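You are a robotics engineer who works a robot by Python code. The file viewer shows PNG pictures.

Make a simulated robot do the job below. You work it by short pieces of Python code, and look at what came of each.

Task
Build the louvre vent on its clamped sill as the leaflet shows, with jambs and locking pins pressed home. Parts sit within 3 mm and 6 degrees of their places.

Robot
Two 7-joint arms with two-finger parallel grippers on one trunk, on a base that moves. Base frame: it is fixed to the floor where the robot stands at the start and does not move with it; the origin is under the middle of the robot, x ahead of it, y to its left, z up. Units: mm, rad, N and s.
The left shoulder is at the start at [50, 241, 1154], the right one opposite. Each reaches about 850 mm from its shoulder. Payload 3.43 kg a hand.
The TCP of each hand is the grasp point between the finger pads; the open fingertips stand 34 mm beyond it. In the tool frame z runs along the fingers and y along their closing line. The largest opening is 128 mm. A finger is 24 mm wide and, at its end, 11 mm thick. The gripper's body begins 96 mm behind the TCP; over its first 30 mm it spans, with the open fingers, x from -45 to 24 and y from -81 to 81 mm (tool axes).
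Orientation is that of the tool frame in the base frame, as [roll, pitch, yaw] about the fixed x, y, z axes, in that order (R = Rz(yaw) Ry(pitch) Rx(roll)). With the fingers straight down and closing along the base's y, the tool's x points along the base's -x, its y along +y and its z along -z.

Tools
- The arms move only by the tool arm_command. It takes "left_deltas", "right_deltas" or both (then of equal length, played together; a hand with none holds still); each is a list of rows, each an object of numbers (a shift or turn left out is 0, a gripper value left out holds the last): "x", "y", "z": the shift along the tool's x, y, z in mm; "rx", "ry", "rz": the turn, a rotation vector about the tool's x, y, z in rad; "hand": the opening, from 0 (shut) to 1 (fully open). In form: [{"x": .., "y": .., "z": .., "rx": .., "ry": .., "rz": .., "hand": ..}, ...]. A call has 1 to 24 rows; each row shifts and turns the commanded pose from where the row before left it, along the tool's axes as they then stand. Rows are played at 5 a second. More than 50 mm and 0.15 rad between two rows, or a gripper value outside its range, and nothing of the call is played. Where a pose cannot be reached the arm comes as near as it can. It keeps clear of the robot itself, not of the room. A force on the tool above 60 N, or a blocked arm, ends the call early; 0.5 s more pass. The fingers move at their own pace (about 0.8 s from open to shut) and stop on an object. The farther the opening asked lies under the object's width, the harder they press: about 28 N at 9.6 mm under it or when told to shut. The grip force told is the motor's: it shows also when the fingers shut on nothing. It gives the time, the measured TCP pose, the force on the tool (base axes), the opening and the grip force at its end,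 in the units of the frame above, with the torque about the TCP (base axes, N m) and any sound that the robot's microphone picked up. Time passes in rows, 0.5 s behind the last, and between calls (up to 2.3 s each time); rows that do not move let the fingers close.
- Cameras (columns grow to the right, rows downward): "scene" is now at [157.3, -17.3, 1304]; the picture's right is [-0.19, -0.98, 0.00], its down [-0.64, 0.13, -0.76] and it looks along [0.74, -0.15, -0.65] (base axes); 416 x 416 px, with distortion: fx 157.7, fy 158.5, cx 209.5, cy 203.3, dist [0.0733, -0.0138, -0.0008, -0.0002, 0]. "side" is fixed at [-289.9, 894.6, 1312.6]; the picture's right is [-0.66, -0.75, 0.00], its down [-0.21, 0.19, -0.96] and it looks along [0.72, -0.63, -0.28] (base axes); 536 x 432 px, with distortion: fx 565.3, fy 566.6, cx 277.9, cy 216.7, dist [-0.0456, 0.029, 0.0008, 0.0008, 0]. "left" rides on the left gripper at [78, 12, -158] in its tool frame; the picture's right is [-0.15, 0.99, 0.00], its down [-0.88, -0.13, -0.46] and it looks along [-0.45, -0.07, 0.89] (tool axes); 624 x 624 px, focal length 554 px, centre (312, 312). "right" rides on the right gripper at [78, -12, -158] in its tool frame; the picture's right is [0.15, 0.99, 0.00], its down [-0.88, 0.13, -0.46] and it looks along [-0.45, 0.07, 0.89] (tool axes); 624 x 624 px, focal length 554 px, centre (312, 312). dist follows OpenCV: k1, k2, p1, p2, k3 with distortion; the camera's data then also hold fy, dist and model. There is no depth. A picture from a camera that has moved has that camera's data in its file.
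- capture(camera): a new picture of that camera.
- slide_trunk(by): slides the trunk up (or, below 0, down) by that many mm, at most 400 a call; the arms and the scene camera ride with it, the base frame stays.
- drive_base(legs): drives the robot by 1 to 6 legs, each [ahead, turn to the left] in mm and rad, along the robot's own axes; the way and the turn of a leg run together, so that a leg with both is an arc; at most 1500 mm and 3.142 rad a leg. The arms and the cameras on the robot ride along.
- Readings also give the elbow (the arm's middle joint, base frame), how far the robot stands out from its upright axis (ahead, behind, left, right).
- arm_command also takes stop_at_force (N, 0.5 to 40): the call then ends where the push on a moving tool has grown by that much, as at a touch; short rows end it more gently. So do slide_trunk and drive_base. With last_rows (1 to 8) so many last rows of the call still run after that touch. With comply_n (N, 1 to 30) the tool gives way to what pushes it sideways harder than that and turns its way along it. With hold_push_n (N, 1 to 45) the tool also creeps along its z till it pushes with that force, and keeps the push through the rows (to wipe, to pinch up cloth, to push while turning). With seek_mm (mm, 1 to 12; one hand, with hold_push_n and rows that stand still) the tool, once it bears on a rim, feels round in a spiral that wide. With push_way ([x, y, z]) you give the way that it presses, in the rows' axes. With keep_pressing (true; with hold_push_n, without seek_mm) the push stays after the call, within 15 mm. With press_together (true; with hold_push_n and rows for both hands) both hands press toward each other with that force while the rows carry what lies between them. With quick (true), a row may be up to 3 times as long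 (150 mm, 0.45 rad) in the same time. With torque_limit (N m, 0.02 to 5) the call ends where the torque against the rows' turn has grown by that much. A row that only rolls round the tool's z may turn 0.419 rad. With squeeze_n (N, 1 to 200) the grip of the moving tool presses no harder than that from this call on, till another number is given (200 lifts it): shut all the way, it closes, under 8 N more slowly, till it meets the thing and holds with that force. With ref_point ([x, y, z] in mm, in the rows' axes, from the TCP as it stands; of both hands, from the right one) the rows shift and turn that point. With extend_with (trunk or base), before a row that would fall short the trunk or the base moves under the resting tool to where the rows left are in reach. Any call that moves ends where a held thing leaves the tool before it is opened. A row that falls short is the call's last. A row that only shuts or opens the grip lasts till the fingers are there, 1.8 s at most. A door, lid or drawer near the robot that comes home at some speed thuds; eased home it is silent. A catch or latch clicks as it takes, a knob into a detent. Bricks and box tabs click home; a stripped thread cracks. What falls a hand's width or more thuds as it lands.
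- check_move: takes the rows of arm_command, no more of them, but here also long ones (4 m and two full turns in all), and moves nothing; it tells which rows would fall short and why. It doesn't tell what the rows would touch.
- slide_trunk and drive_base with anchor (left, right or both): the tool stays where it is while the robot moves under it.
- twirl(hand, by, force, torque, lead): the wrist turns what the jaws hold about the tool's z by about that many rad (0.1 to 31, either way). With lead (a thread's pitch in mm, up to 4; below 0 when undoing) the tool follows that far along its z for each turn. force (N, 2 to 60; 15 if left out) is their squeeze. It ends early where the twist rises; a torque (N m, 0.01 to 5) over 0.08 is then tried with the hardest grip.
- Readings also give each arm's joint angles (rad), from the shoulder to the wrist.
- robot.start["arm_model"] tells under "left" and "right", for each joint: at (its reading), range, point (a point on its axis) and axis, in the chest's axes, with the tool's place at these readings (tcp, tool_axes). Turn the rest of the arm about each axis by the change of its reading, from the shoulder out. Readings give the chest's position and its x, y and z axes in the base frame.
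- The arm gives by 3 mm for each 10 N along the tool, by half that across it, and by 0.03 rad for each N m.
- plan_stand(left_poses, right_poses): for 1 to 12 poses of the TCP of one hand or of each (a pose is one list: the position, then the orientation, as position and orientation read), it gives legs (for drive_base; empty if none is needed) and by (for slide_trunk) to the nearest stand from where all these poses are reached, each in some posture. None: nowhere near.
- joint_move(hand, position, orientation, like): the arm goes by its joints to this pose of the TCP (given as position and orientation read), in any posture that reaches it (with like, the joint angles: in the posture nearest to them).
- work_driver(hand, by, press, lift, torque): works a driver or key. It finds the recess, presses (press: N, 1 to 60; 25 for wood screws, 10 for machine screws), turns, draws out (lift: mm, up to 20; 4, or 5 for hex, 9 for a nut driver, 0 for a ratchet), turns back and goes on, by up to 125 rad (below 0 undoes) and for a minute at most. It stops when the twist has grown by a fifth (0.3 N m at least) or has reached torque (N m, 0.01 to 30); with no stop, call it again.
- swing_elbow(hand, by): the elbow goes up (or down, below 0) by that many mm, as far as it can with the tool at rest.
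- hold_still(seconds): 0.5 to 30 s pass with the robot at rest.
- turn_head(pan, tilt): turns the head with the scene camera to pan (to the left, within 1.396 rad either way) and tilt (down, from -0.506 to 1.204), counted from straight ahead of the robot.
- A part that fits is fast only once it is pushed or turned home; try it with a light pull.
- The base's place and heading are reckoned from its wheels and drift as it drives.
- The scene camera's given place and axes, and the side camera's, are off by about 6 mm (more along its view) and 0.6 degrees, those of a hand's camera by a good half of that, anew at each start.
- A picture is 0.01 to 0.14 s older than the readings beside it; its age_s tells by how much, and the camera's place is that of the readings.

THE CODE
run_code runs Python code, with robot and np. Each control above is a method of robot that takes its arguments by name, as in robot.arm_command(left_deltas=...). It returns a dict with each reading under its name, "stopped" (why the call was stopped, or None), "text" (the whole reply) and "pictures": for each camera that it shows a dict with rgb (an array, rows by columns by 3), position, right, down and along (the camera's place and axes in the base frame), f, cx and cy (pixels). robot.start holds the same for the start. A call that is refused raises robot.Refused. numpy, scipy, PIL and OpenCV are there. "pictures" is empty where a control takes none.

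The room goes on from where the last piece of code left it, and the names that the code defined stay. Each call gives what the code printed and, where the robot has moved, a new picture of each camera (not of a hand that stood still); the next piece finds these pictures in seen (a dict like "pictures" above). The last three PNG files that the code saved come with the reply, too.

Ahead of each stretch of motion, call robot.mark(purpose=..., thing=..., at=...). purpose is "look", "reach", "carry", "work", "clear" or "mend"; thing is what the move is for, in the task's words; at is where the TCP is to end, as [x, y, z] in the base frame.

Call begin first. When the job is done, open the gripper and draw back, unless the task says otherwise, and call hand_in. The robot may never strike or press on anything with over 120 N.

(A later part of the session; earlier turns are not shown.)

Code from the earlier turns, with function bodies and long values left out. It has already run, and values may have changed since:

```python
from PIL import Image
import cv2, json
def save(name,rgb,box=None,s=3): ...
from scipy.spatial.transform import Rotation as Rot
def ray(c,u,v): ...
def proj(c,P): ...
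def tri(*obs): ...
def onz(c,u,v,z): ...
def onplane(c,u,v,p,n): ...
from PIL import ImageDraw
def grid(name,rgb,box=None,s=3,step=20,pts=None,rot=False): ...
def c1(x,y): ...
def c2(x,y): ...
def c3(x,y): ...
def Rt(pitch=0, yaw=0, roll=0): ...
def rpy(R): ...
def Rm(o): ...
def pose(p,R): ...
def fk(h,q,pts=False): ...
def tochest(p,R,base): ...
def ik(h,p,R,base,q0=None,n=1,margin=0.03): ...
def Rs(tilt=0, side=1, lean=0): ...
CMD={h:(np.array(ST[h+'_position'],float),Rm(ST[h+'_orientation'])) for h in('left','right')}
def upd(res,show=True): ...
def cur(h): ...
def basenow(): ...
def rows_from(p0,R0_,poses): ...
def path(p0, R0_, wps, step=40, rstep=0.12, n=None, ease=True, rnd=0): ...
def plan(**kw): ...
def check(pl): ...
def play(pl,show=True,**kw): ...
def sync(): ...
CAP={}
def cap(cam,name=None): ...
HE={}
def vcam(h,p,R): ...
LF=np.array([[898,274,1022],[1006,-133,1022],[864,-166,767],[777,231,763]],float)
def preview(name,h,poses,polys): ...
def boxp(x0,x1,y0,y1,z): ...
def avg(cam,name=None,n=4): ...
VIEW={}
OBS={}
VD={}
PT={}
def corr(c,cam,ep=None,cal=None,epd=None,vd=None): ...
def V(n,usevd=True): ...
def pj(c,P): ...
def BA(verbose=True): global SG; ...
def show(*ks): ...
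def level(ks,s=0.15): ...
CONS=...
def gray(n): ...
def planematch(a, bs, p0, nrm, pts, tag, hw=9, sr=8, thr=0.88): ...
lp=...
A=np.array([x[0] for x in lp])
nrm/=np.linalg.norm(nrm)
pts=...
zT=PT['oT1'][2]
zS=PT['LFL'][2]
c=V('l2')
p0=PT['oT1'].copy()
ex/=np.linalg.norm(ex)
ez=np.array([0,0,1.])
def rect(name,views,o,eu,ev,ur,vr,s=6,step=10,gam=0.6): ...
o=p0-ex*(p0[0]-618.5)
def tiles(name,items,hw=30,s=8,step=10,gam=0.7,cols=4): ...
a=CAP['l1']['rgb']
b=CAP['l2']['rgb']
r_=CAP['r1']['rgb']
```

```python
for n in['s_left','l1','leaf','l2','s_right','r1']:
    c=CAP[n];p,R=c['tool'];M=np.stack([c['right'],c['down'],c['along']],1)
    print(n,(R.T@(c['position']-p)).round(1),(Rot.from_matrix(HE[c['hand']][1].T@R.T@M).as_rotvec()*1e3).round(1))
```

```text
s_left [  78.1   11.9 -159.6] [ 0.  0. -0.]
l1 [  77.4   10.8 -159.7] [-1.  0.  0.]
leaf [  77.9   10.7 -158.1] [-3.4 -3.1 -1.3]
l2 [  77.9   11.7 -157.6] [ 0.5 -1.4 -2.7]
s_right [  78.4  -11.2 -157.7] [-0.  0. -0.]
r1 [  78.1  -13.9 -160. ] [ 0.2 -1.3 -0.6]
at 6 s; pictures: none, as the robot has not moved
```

```python
def mkHE(s):
    t=np.array([78,11.6*s,-158.3]);al=np.array([-0.4510,-0.0668*s,0.8900]);al/=np.linalg.norm(al)
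    ri=np.array([al[1],-al[0],0]);ri/=np.linalg.norm(ri);return t,np.stack([ri,np.cross(al,ri),al],1)
HE={'left':mkHE(1),'right':mkHE(-1)};print(HE['left'][1].T.round(4))
def toolcam(h,cal=None): return corr(vcam(h,np.zeros(3),np.eye(3)),h,None,cal)
FO=[('left',128.2,[(134,255.3),(151,312),(488.7,205.7),(488.5,267)]),('left',76,[(203,246.3),(217,303.5),(415.5,216.7),(419.5,276)]),('right',127.9,[(129,211),(129,273.5),(496.5,264.3),(478,323)])]
def fing(P,cal):
    # shared fingertip shape is solved inside
    A=[];b=[]
    for h,w,uv in FO:
        c=toolcam(h,cal[h])
        def pr(a,d,z): return pj(c,np.array([[a,-w/2-d,z],[-a,-w/2-d,z],[a,w/2+d,z],[-a,w/2+d,z]])).ravel()
        p=pr(12,0,34);A.append(np.stack([pr(13,0,34)-p,pr(12,1,34)-p,pr(12,0,35)-p],1)/.7);b.append((np.ravel(uv)-p)/.7)
    A=np.vstack(A+[np.eye(3)/.8]);b=np.concatenate(b+[np.zeros(3)]);x=np.linalg.lstsq(A,b,rcond=None)[0]
    global FX;FX=x
    return A@x-b
CONS.append(fing)
def vert(view,uv,base,ztop,s=0.3):
    def g(P,cal):
        cam,ep=VIEW[view];c=corr(CAP[view],cam,ep,cal[cam],vd=VD.get(view));q=P(base).copy();q[2]=P(ztop)[2]
        return (pj(c,q[None])[0]-uv)/0.7
    return g
CONS+=[vert('l2',(283.7,154.3),'oFR','oT1'),vert('l2',(340.5,145),'oFL','oT1'),vert('l2',(499.7,120.3),'bFR','oT1')]
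BA();print(FX);show(*[k for k in PT if not k.startswith('lf')])
```

```text
[[-0.1465  0.9892  0.    ]
 [-0.8804 -0.1304 -0.4559]
 [-0.451  -0.0668  0.89  ]]
s_right rms 0.29 [] vd [-0.2 -0.2  0.6  0.2 -0.3 -0.3]
s_left rms 0.35 [] vd [ 0.2  0.2 -0.1  0.6 -0.5  1.1]
l1 rms 0.29 [('sillFL', [0.1, -1.2])] vd [-0.1  0.1 -0.7  0.8  1.   1.7]
r1 rms 0.31 [] vd [ 0.   0.2 -0.2  0.7  0.7  0.2]
l2 rms 0.33 [('sillFL', [-2.0, 0.3])] vd [ 0.   0.1  0.5 -0.4 -1.1  0.6]
leaf rms 0.16 [] vd [-0.1  0.1 -0.1  1.   0.6 -1.6]
left [-0.9  1.3 -0.2 -1.5  3.5 -2.7] +- [0.4 0.4 0.9 1.7 1.6 1.2]
right [-1.3 -0.7  7.   6.   6.5 -3.2] +- [0.5 0.5 0.9 1.9 2.2 1.5]
epoch 0 [-1.7 -1.1  8.2]
[-0.14740393  1.15716044 -0.44405478]
LBL [628.4  71.9 785.2] [0.5 0.3 1.3]
LBR [628.8  54.1 785.2] [0.5 0.3 1.3]
LFL [587.9  70.7 785.2] [0.5 0.3 1.3]
LFR [588.3  53.  785.2] [0.5 0.3 1.3]
RBL [ 634.9 -203.7  785.2] [0.8 0.7 1.3]
RBR [ 635.8 -220.9  785.2] [0.9 0.8 1.3]
RFL [ 594.4 -204.6  785.2] [0.7 0.7 1.3]
RFR [ 594.8 -221.9  785.2] [0.7 0.7 1.3]
bFR [616.2 203.4 785.7] [0.4 0.3 1.3]
boltL [668.6  21.3 777.9] [0.6 0.4 1.4]
boltR [ 672.9 -168.9  777.9] [0.8 0.7 1.4]
oFL [617.7 137.5 785.7] [0.4 0.3 1.3]
oFR [618.6 113.  785.7] [0.4 0.3 1.3]
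pinR [591.1 145.  810.4] [0.5 0.3 1.5]
s1L [ 523.4 -285.8  819.2] [1.  0.8 1.9]
s2L [ 559.6 -284.8  819.2] [1.2 0.8 1.9]
s3L [ 595.8 -283.9  819.2] [1.3 0.8 1.9]
s4L [ 632.1 -283.3  819.2] [1.4 0.8 1.9]
s5L [ 668.2 -282.6  819.2] [1.5 0.8 1.9]
sillBL [634.1  75.3 785.2] [0.5 0.3 1.3]
sillBR [ 641.  -225.1  785.2] [0.9 0.8 1.3]
sillFL [574.2  74.6 785.1] [0.5 0.4 1.3]
sillFR [ 580.5 -225.8  785.2] [0.8 0.7 1.3]
spotA [ 501.2 -370.1  760.5] [0.8 1.1 1.5]
spotB [543.1 -64.9 760.5] [0.6 0.5 1.5]
spotC [692.2 -65.9 760.5] [0.8 0.5 1.5]
spotD [687.9 -35.9 760.5] [0.8 0.5 1.5]
woodFR [573.1  95.  785.7] [0.5 0.3 1.3]
oT1 [ 685.1  106.3 1015. ] [0.5 0.3 0.9]
oT2 [ 677.3  106.4 1015.1] [0.5 0.3 0.9]
oT3 [ 677.   114.1 1015.1] [0.5 0.3 0.9]
Traceback (most recent call last):
  File "code20", line 25, in <module>
    BA();print(FX);show(*[k for k in PT if not k.startswith('lf')])
                   ~~~~^^^^^^^^^^^^^^^^^^^^^^^^^^^^^^^^^^^^^^^^^^^^
  File "code14", line 65, in show
    for k in (ks or PT): print(k,PT[k].round(1),SG[k].round(1))
                                                ~~^^^
KeyError: 'oT4'
at 6 s; pictures: none, as the robot has not moved
```

```python
PT.pop('oT4',None)
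YAW=1.25
robot.mark(purpose='reach',thing='orange jamb',at=[651.4,122,980])
pl=plan(left=[([651.4,122.1,1040],Rt(0,YAW),60/128),([651.4,122.1,980],Rt(0,YAW),52/128)],step=30)
play(pl);avg('left','l3',2);VIEW['l3']=('left',1)
def grip(h,g,n=1,**kw):
    return upd(robot.arm_command(**{h+'_deltas':[{'hand':float(g)}]*n},**kw))
grip('left',0);avg('left','l4',2);VIEW['l4']=('left',1)
tiles('a.png',[(CAP['l3']['rgb'],310,130),(CAP['l4']['rgb'],310,130)],hw=110,s=4,step=20)
```

```text
t=7.0 stopped=None
 left p=[651.3, 122.0, 978.1] o=[-179.9, 0.1, -178.6] F=[-0.4, -0.2, 0.8] M=[0.01, 0.01, 0.01] w=52.1 gf=0.0
 right p=[386.1, -316.9, 1135.0] o=[-180.0, 0.1, 163.0] F=[0.2, -0.1, 0.4] M=[0.04, 0.0, -0.02] w=127.9 gf=0.1
  | left joints allow a turn about the tool's z of: [1.047, -4.887]
t=8.0 stopped=None
 left p=[651.3, 122.1, 978.1] o=[-180.0, 0.1, -178.6] F=[-0.3, 0.2, 0.6] M=[0.09, 0.02, -0.01] w=32.9 gf=28.0
 right p=[386.1, -316.9, 1135.1] o=[-180.0, 0.1, 163.0] F=[0.3, -0.2, 0.4] M=[-0.01, -0.03, 0.01] w=127.9 gf=0.1
  | left joints allow a turn about the tool's z of: [1.047, -4.887]
at 8 s; pictures: scene, left, side, a.png
```

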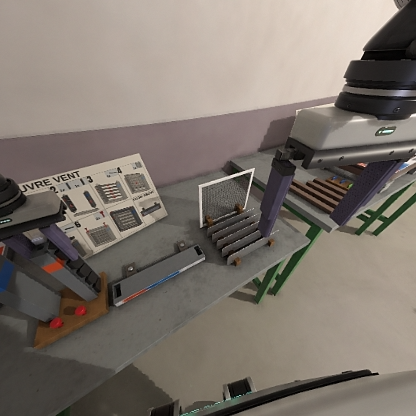

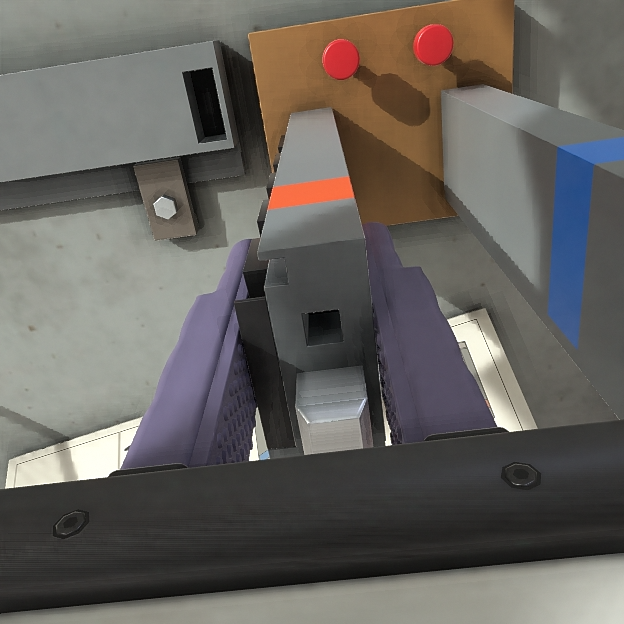

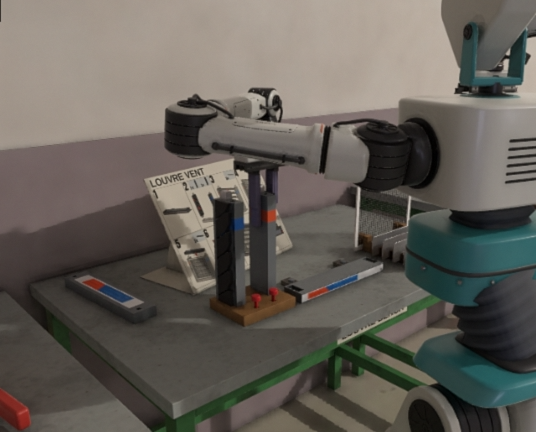

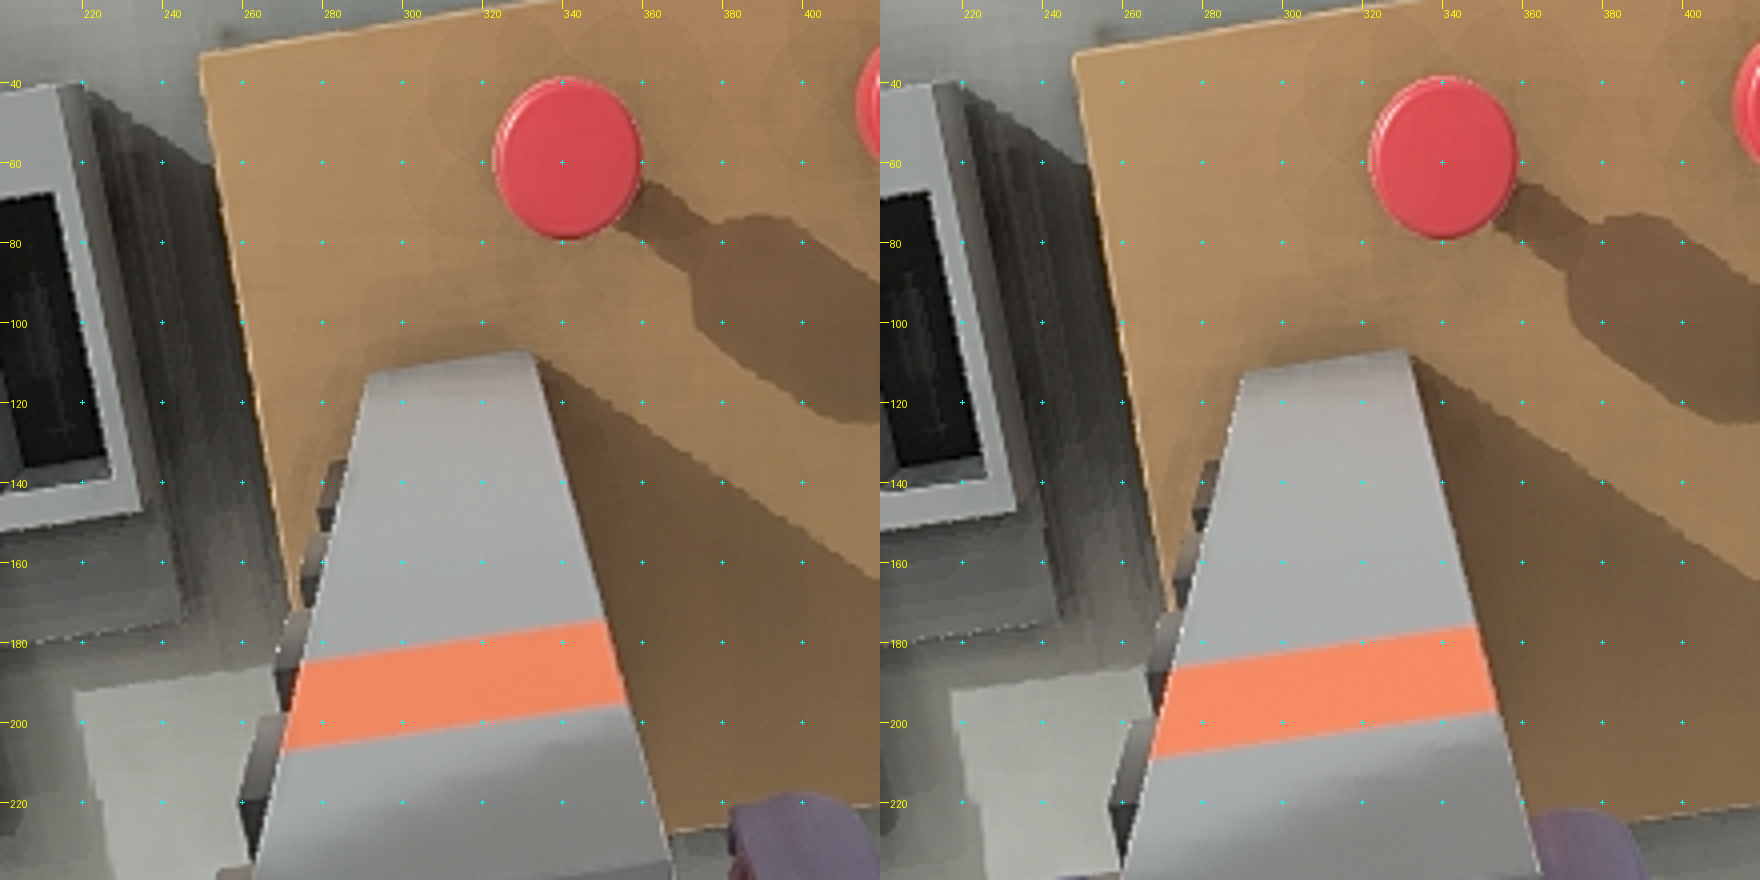

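```python
d=np.array([608.0-651.4,62.4-126.0,0])
pO=np.array([651.4,122.1,980.])+d
robot.mark(purpose='carry',thing='orange jamb',at=pO.round().tolist())
pl=plan(left=[([651.4,122.1,1012],Rt(0,YAW),None),(np.array([651.4,122.1,1024])+0.25*d,Rt(0,YAW),None),(pO+[0,0,42]-0.15*d,Rt(0,YAW),None),(pO+[0,0,36],Rt(0,YAW),None)],step=18)
play(pl);avg('left','l5',2);VIEW['l5']=('left',1);avg('side','sd5',3);avg('scene','sc5',3);avg('right','r5',2)
tiles('a.png',[(CAP['l4']['rgb'],310,130),(CAP['l5']['rgb'],310,130)],hw=110,s=4,step=20)
tiles('b.png',[(CAP['sd5']['rgb'],295,280),(CAP['sc5']['rgb'],115,285)],hw=35,s=12,step=10)
```

```text
t=10.1 stopped=None
 left p=[609.9, 59.4, 1015.7] o=[-179.9, 0.1, -178.6] F=[0.4, -0.1, -3.3] M=[-0.03, 0.05, -0.03] w=32.9 gf=28.3
 right p=[385.6, -317.4, 1134.9] o=[-180.0, 0.1, 163.0] F=[0.2, -0.5, 0.4] M=[-0.02, 0.0, 0.01] w=127.9 gf=0.1
  | left joints allow a turn about the tool's z of: [1.222, -5.061]
at 10 s; pictures: scene, left, side, a.png, b.png
```

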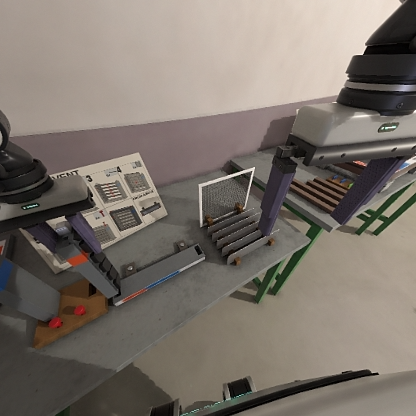

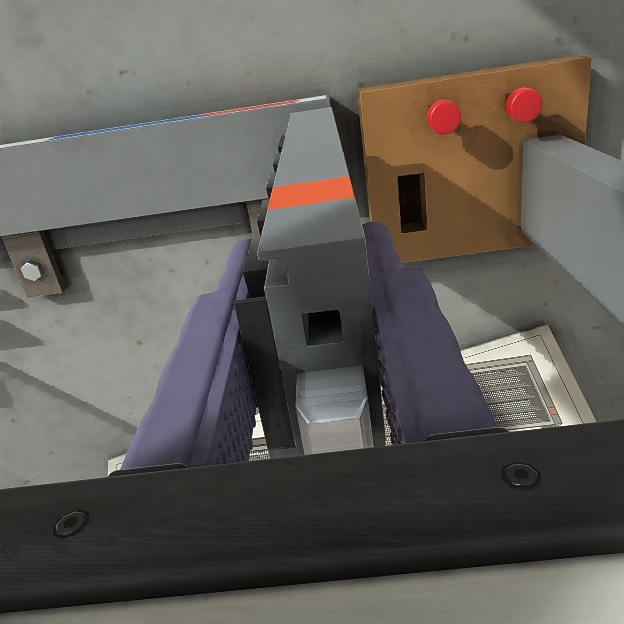

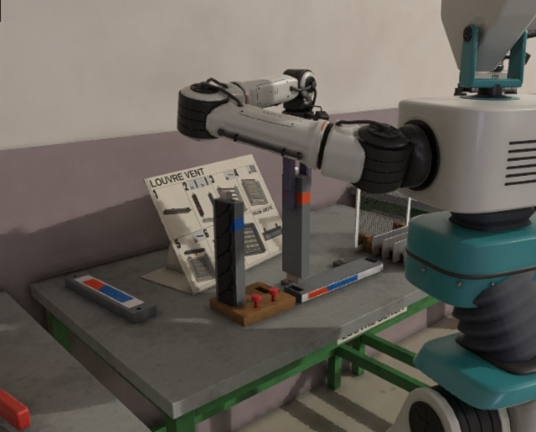

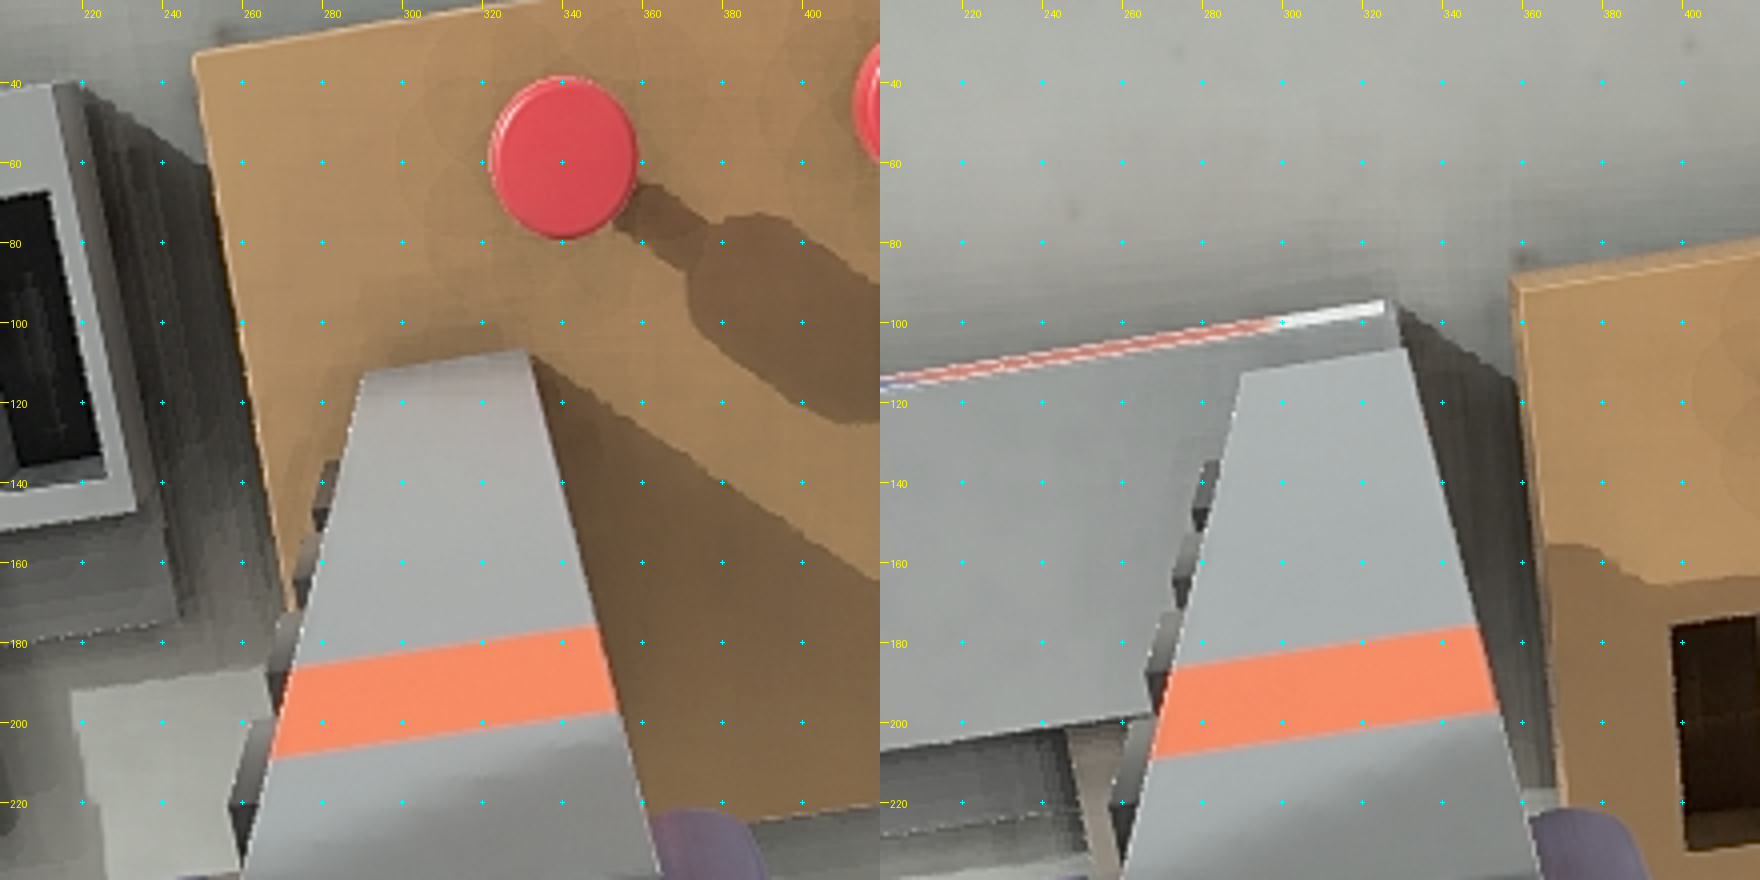

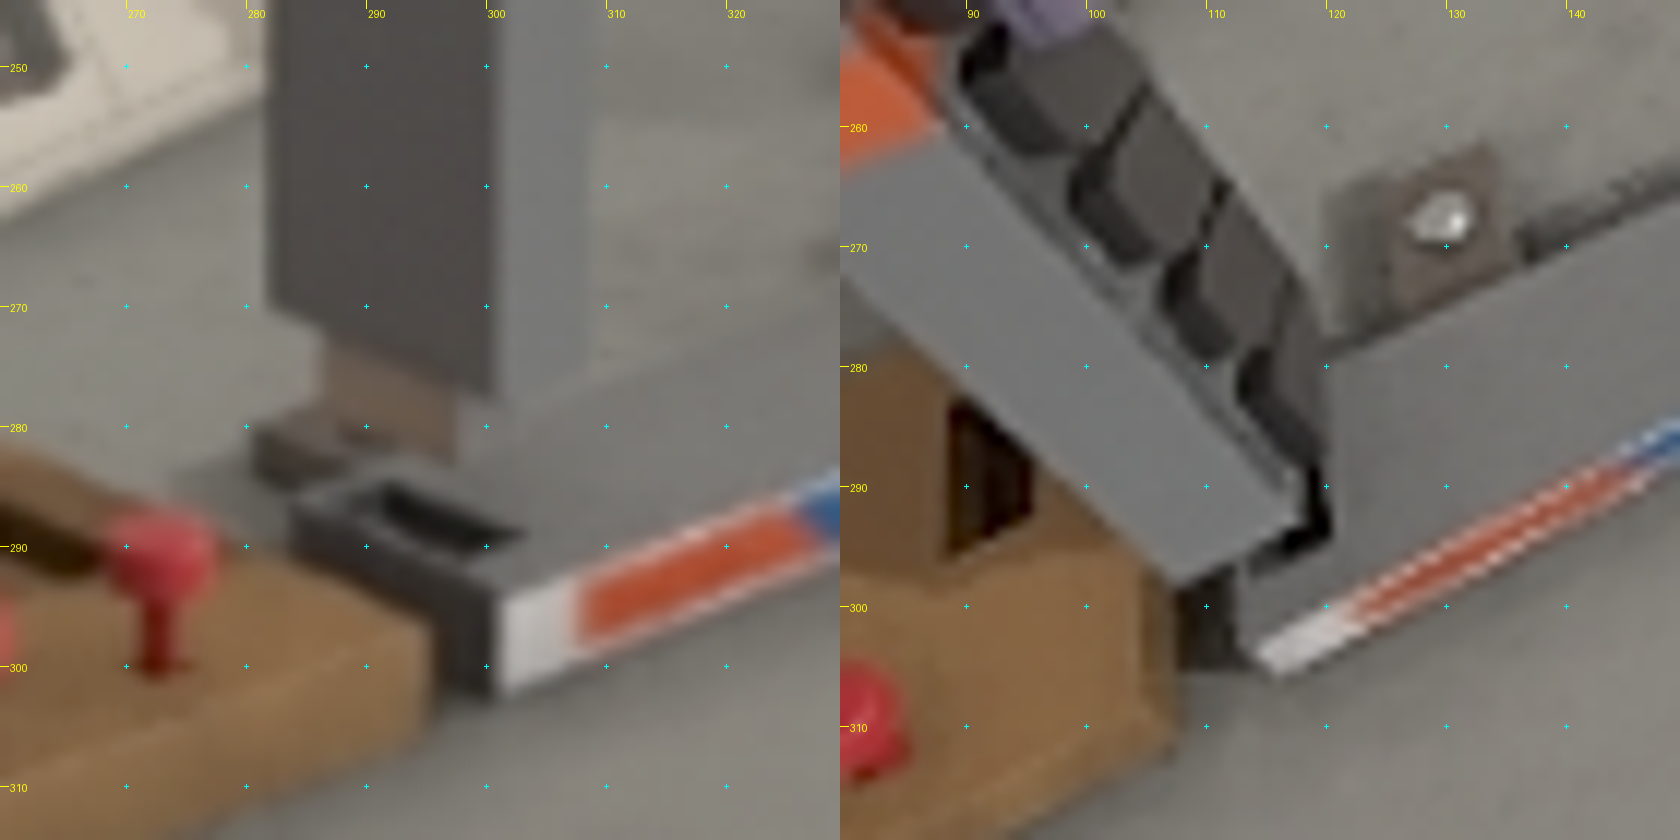

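```python
grid('a.png',CAP['l5']['rgb'],(300,50,560,250),6,step=10)
grid('b.png',CAP['l3']['rgb'],(130,10,480,240),4.5,step=10)
```

```text
at 10 s; pictures: a.png, b.png
```

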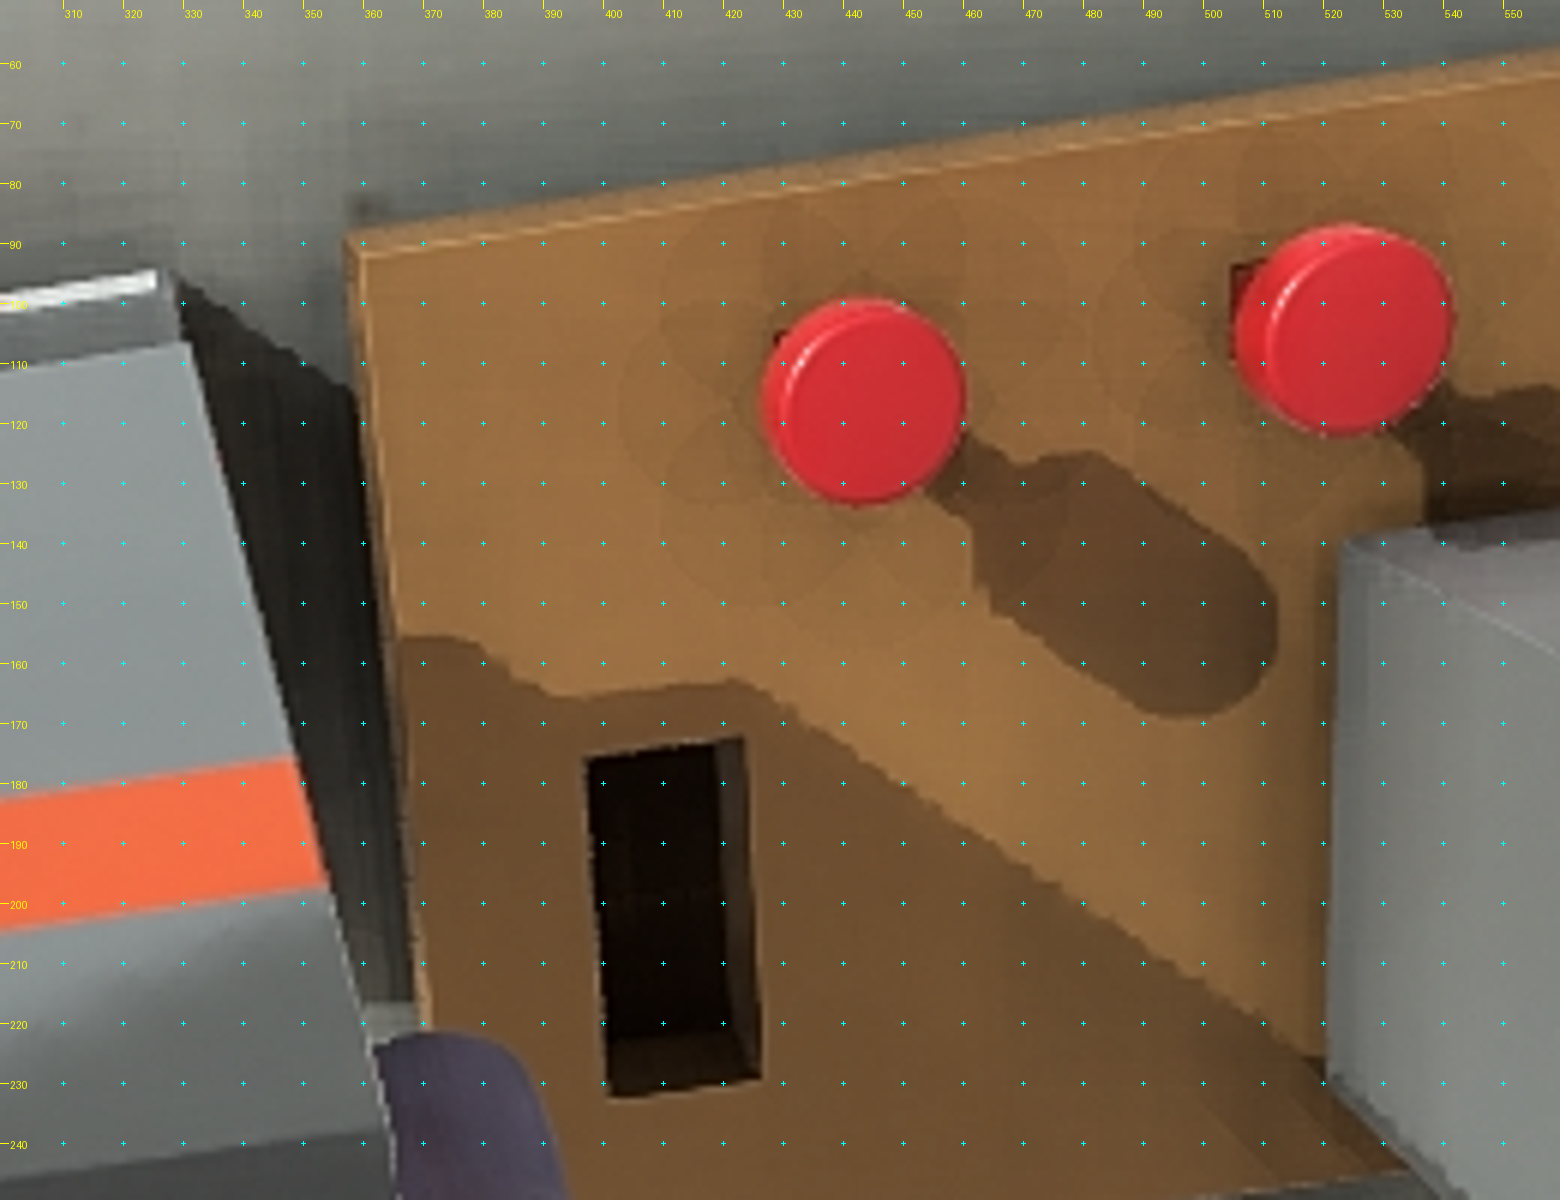

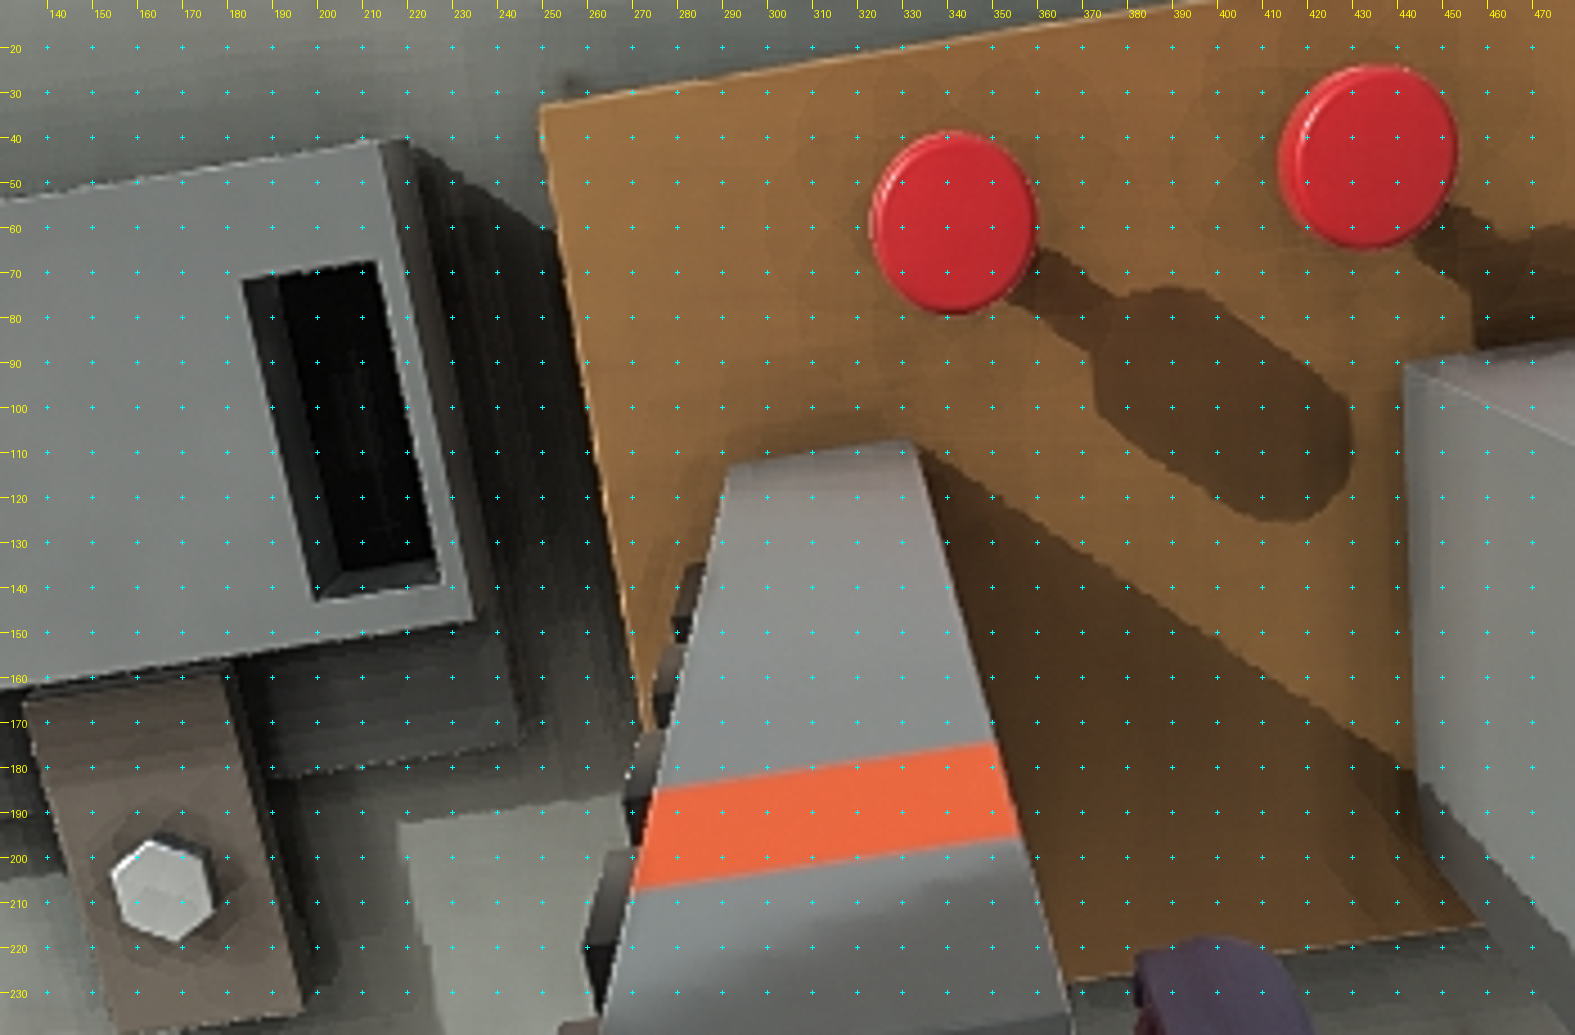

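```python
OBS['l3']=dict(boltL=(165.7,207.3),sillFL=(213.7,40.3),sillBL=(234.7,147.3),LFL=(212.7,67),LFR=(183,71.7),LBR=(199.2,143.3),LBL=(227.5,139),pinR=(341.5,59),pinL=(435.5,44.3),woodFR=(249.7,33.3),oFR=(291.3,112.7),oFL=(332.3,106.7),bFR=(441.7,89.3))
OBS['l2']['sillFL']=(238.5,39.3)
g=gray('l5').astype(float);m=g[258:284,18:44]>170;yy,xx=np.nonzero(m);bR=(18+xx.mean(),258+yy.mean());print(bR)
OBS['l5']=dict(sillFL=(328.7,96.7),pinR=(445.2,117.8),pinL=(526.3,105.3),woodFR=(359.7,92),bFR=(522.7,139),boltR=bR)
VIEW['l5']=('left',1)
BA();show('LFL','LFR','LBL','LBR','RFL','RFR','RBL','RBR','sillFL','sillFR','oFL','oFR','bFR','pinR','pinL','oT1')
c=V('l5');zS=PT['LFL'][2]
H=np.array([onz(c,*uv,zS+.3) for uv in[(396.7,175.7),(423.5,172),(426.5,229),(400.7,232.5)]]);print(H,H.mean(0))
SL=np.mean([PT[k] for k in('LFL','LFR','LBL','LBR')],0);SR=np.mean([PT[k] for k in('RFL','RFR','RBL','RBR')],0);print(SL,SR)
jf=(PT['oFL']+PT['oFR'])/2;print('tenon from front centre',H.mean(0)-jf)
lift=c['position'][2]-V('l3')['position'][2];print(lift)
now=(onz(c,289.7,112.7,zS+lift)+onz(c,330.7,106.5,zS+lift))/2;print('front centre now',now,'tenon',now+H.mean(0)-jf,'err',SL-(now+H.mean(0)-jf))
```

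```text
(np.float64(30.21030042918455), np.float64(271.42489270386267))
s_right rms 0.28 [] vd [-0.2 -0.2  0.6  0.3 -0.3 -0.2]
s_left rms 0.40 [] vd [ 0.2  0.2 -0.   0.6 -0.4  1. ]
l1 rms 0.31 [('sillFL', [-0.4, -1.2])] vd [-0.1  0.  -0.9  0.3  1.3  2.1]
r1 rms 0.30 [] vd [-0.   0.2 -0.2  0.5  0.8  0.1]
l2 rms 0.21 [] vd [-0.   0.1  0.6 -0.4 -1.   0.3]
leaf rms 0.16 [] vd [-0.1  0.  -0.1  0.7  0.8 -2. ]
l3 rms 0.24 [] vd [-0.1 -0.1  0.3 -0.4  0.4 -0.7]
l5 rms 0.45 [('sillFL', [0.1, 1.0])] vd [ 0.3  0.4 -0.3  2.2 -1.   1.3]
left [-1.1  1.2 -0.2 -1.9  4.6 -2.7] +- [0.3 0.4 0.9 1.6 1.5 1.2]
right [-1.  -0.7  7.   5.8  5.4 -3.5] +- [0.5 0.5 0.9 1.8 2.1 1.5]
epoch 0 [-2.3 -1.4  8.4]
LFL [588.   70.8 784.4] [0.4 0.3 1.2]
LFR [588.3  53.  784.4] [0.4 0.3 1.2]
LBL [628.8  71.9 784.3] [0.5 0.3 1.2]
LBR [629.2  54.1 784.4] [0.5 0.3 1.2]
RFL [ 594.8 -205.   784.4] [0.7 0.7 1.2]
RFR [ 595.1 -222.4  784.4] [0.7 0.7 1.2]
RBL [ 635.4 -204.1  784.4] [0.7 0.7 1.2]
RBR [ 636.3 -221.3  784.3] [0.8 0.7 1.2]
sillFL [574.1  74.2 784.2] [0.4 0.3 1.2]
sillFR [ 580.9 -226.3  784.3] [0.7 0.7 1.2]
oFL [617.9 137.8 784.7] [0.4 0.3 1.2]
oFR [618.6 113.1 784.7] [0.4 0.2 1.2]
bFR [616.2 203.6 784.6] [0.4 0.3 1.2]
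pinR [591.3 145.  810. ] [0.4 0.3 1.4]
pinL [590.2 195.3 809.4] [0.4 0.4 1.5]
oT1 [ 685.2  106.3 1014.9] [0.5 0.3 0.9]
[[631.  116.3 784.7]
 [630.6 135.2 784.7]
 [672.9 136.3 784.7]
 [673.4 117.2 784.7]] [651.975 126.25  784.7  ]
[608.58482605  62.43238593 784.36443597] [ 615.39296519 -213.22435348  784.37432613]
tenon from front centre [33.73729988  0.80654961  0.0446767 ]
38.09703678522237
front centre now [575.2  61.6 822.5] tenon [608.93729988  62.40654961 822.5446767 ] err [-3.52473835e-01  2.58363240e-02 -3.81802407e+01]
at 10 s; pictures: none, as the robot has not moved
```

```python
def rel(h,d,R=None,g=None): return (CMD[h][0]+np.array(d,float),CMD[h][1] if R is None else R,g)
robot.mark(purpose='work',thing='orange jamb',at=[609.5,59.4,978])
res=play(plan(left=[rel('left',[-0.3,0,-10]),rel('left',[-0.3,0,-41])],step=5,ease=False),stop_at_force=20)
```

```text
t=12.2 stopped=None
 left p=[608.7, 59.0, 979.3] o=[-180.0, 0.1, -178.6] F=[-0.2, 1.2, 10.8] M=[0.09, 0.12, 0.03] w=32.9 gf=28.4
 right p=[386.2, -318.7, 1135.7] o=[-180.0, 0.1, 163.0] F=[0.8, 0.6, -0.5] M=[0.01, -0.01, -0.01] w=127.9 gf=0.1
  | left joints allow a turn about the tool's z of: [1.222, -4.712]
  | heard: snap
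at 12 s; pictures: scene, left, side
```

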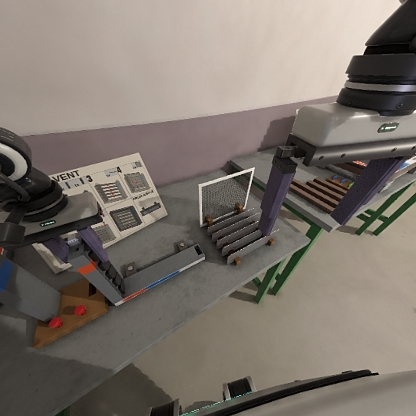

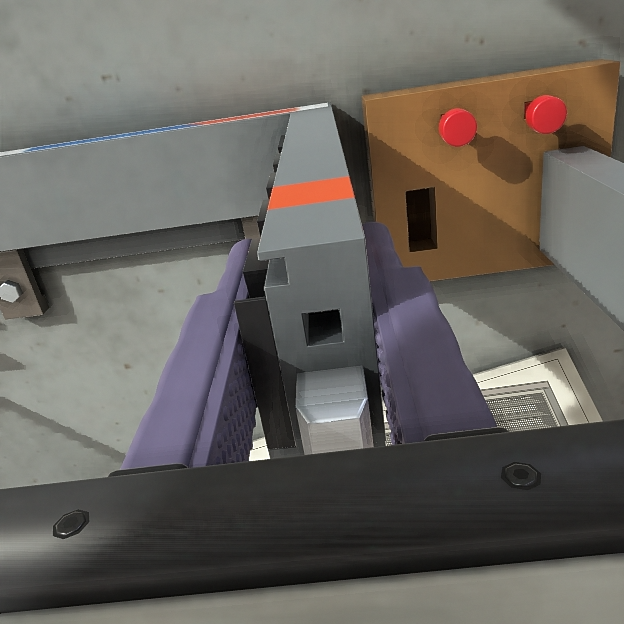

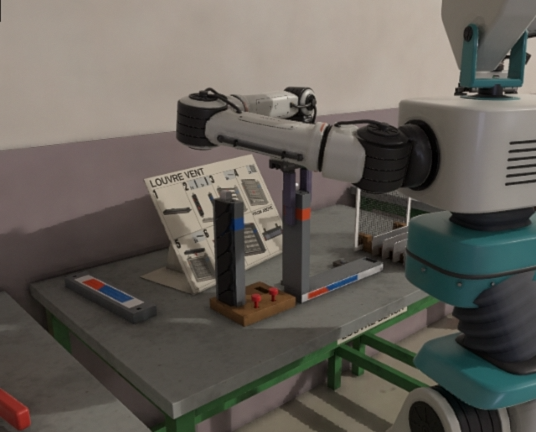

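```python
res=play(plan(left=[rel('left',[0,0,-4])],step=2,ease=False))
avg('left','l6',2);avg('side','sd6',3);avg('scene','sc6',3)
tiles('b.png',[(CAP['sd6']['rgb'],295,280),(CAP['sc6']['rgb'],115,285),(CAP['l6']['rgb'],310,125)],hw=35,s=8,step=10)
```

```text
t=12.8 stopped=None
 left p=[608.7, 59.0, 979.3] o=[-180.0, 0.1, -178.6] F=[-1.2, 3.1, 17.6] M=[0.13, 0.24, 0.0] w=32.9 gf=27.6
 right p=[385.7, -318.7, 1135.6] o=[180.0, 0.1, 163.0] F=[0.0, -0.1, 0.1] M=[-0.01, 0.01, -0.02] w=127.9 gf=0.0
  | left joints allow a turn about the tool's z of: [1.222, -4.712]
at 13 s; pictures: scene, side, b.png
```

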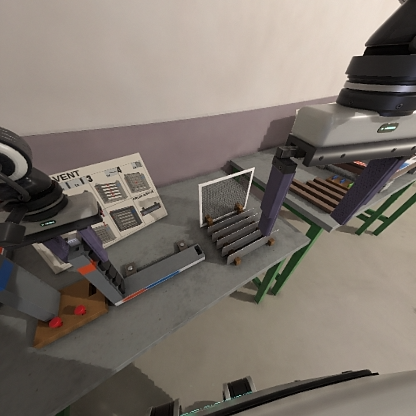

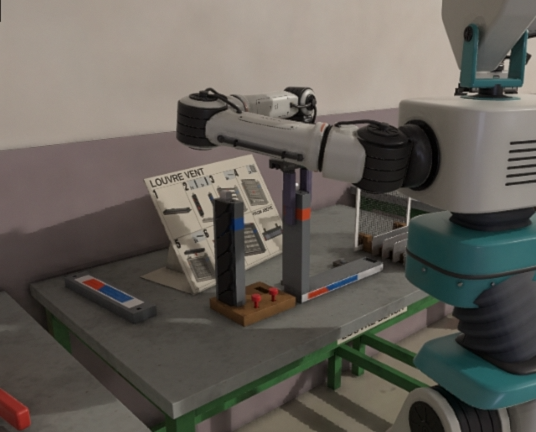

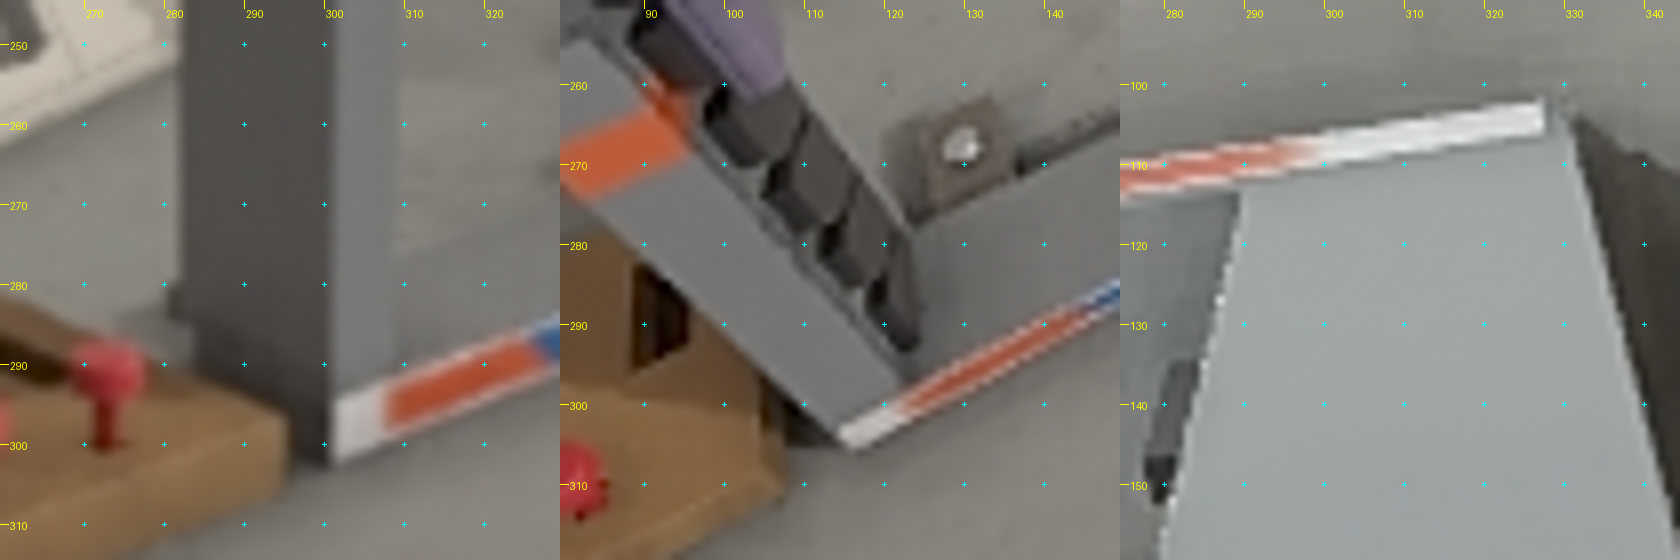

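```python
robot.mark(purpose='clear',thing='orange jamb',at=[609,59,1085])
play(plan(left=[rel('left',[0,0,6],g=56/128)],n=2),show=False);grip('left',56/128)
robot.mark(purpose='reach',thing='blue jamb',at=[649,220.7,1085])
pl=plan(left=[([608,58.5,1070],Rt(0,YAW),60/128),([613,78,1088],Rt(0,YAW),60/128),([645,205,1090],Rt(0,YAW),60/128),([649,220.7,1080],Rt(0,YAW),60/128)],step=38)
play(pl);print(CMD['left'][0]);avg('left','l7',2);VIEW['l7']=('left',1)
grid('a.png',CAP['l7']['rgb'],(0,0,460,330),3.5,step=10)
```

```text
t=14.1 stopped=None
 left p=[607.9, 58.5, 977.8] o=[-180.0, 0.1, -178.6] F=[-0.8, -0.8, -0.9] M=[0.01, -0.01, -0.03] w=55.7 gf=0.0
 right p=[386.3, -317.8, 1135.3] o=[-180.0, 0.1, 163.0] F=[0.2, 0.3, -0.4] M=[0.0, 0.0, -0.01] w=127.9 gf=0.0
  | left joints allow a turn about the tool's z of: [1.222, -4.712]
t=16.4 stopped=None
 left p=[650.6, 220.6, 1078.5] o=[-179.9, 0.1, -178.6] F=[-0.2, 0.4, -0.3] M=[0.01, 0.0, 0.02] w=60.0 gf=0.0
 right p=[386.2, -317.8, 1135.2] o=[180.0, 0.1, 163.0] F=[-0.9, 0.2, 0.5] M=[0.01, 0.0, -0.04] w=127.9 gf=0.0
  | left joints allow a turn about the tool's z of: [0.698, -5.236]
[ 649.   220.7 1080. ]
at 16 s; pictures: scene, left, side, a.png
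```

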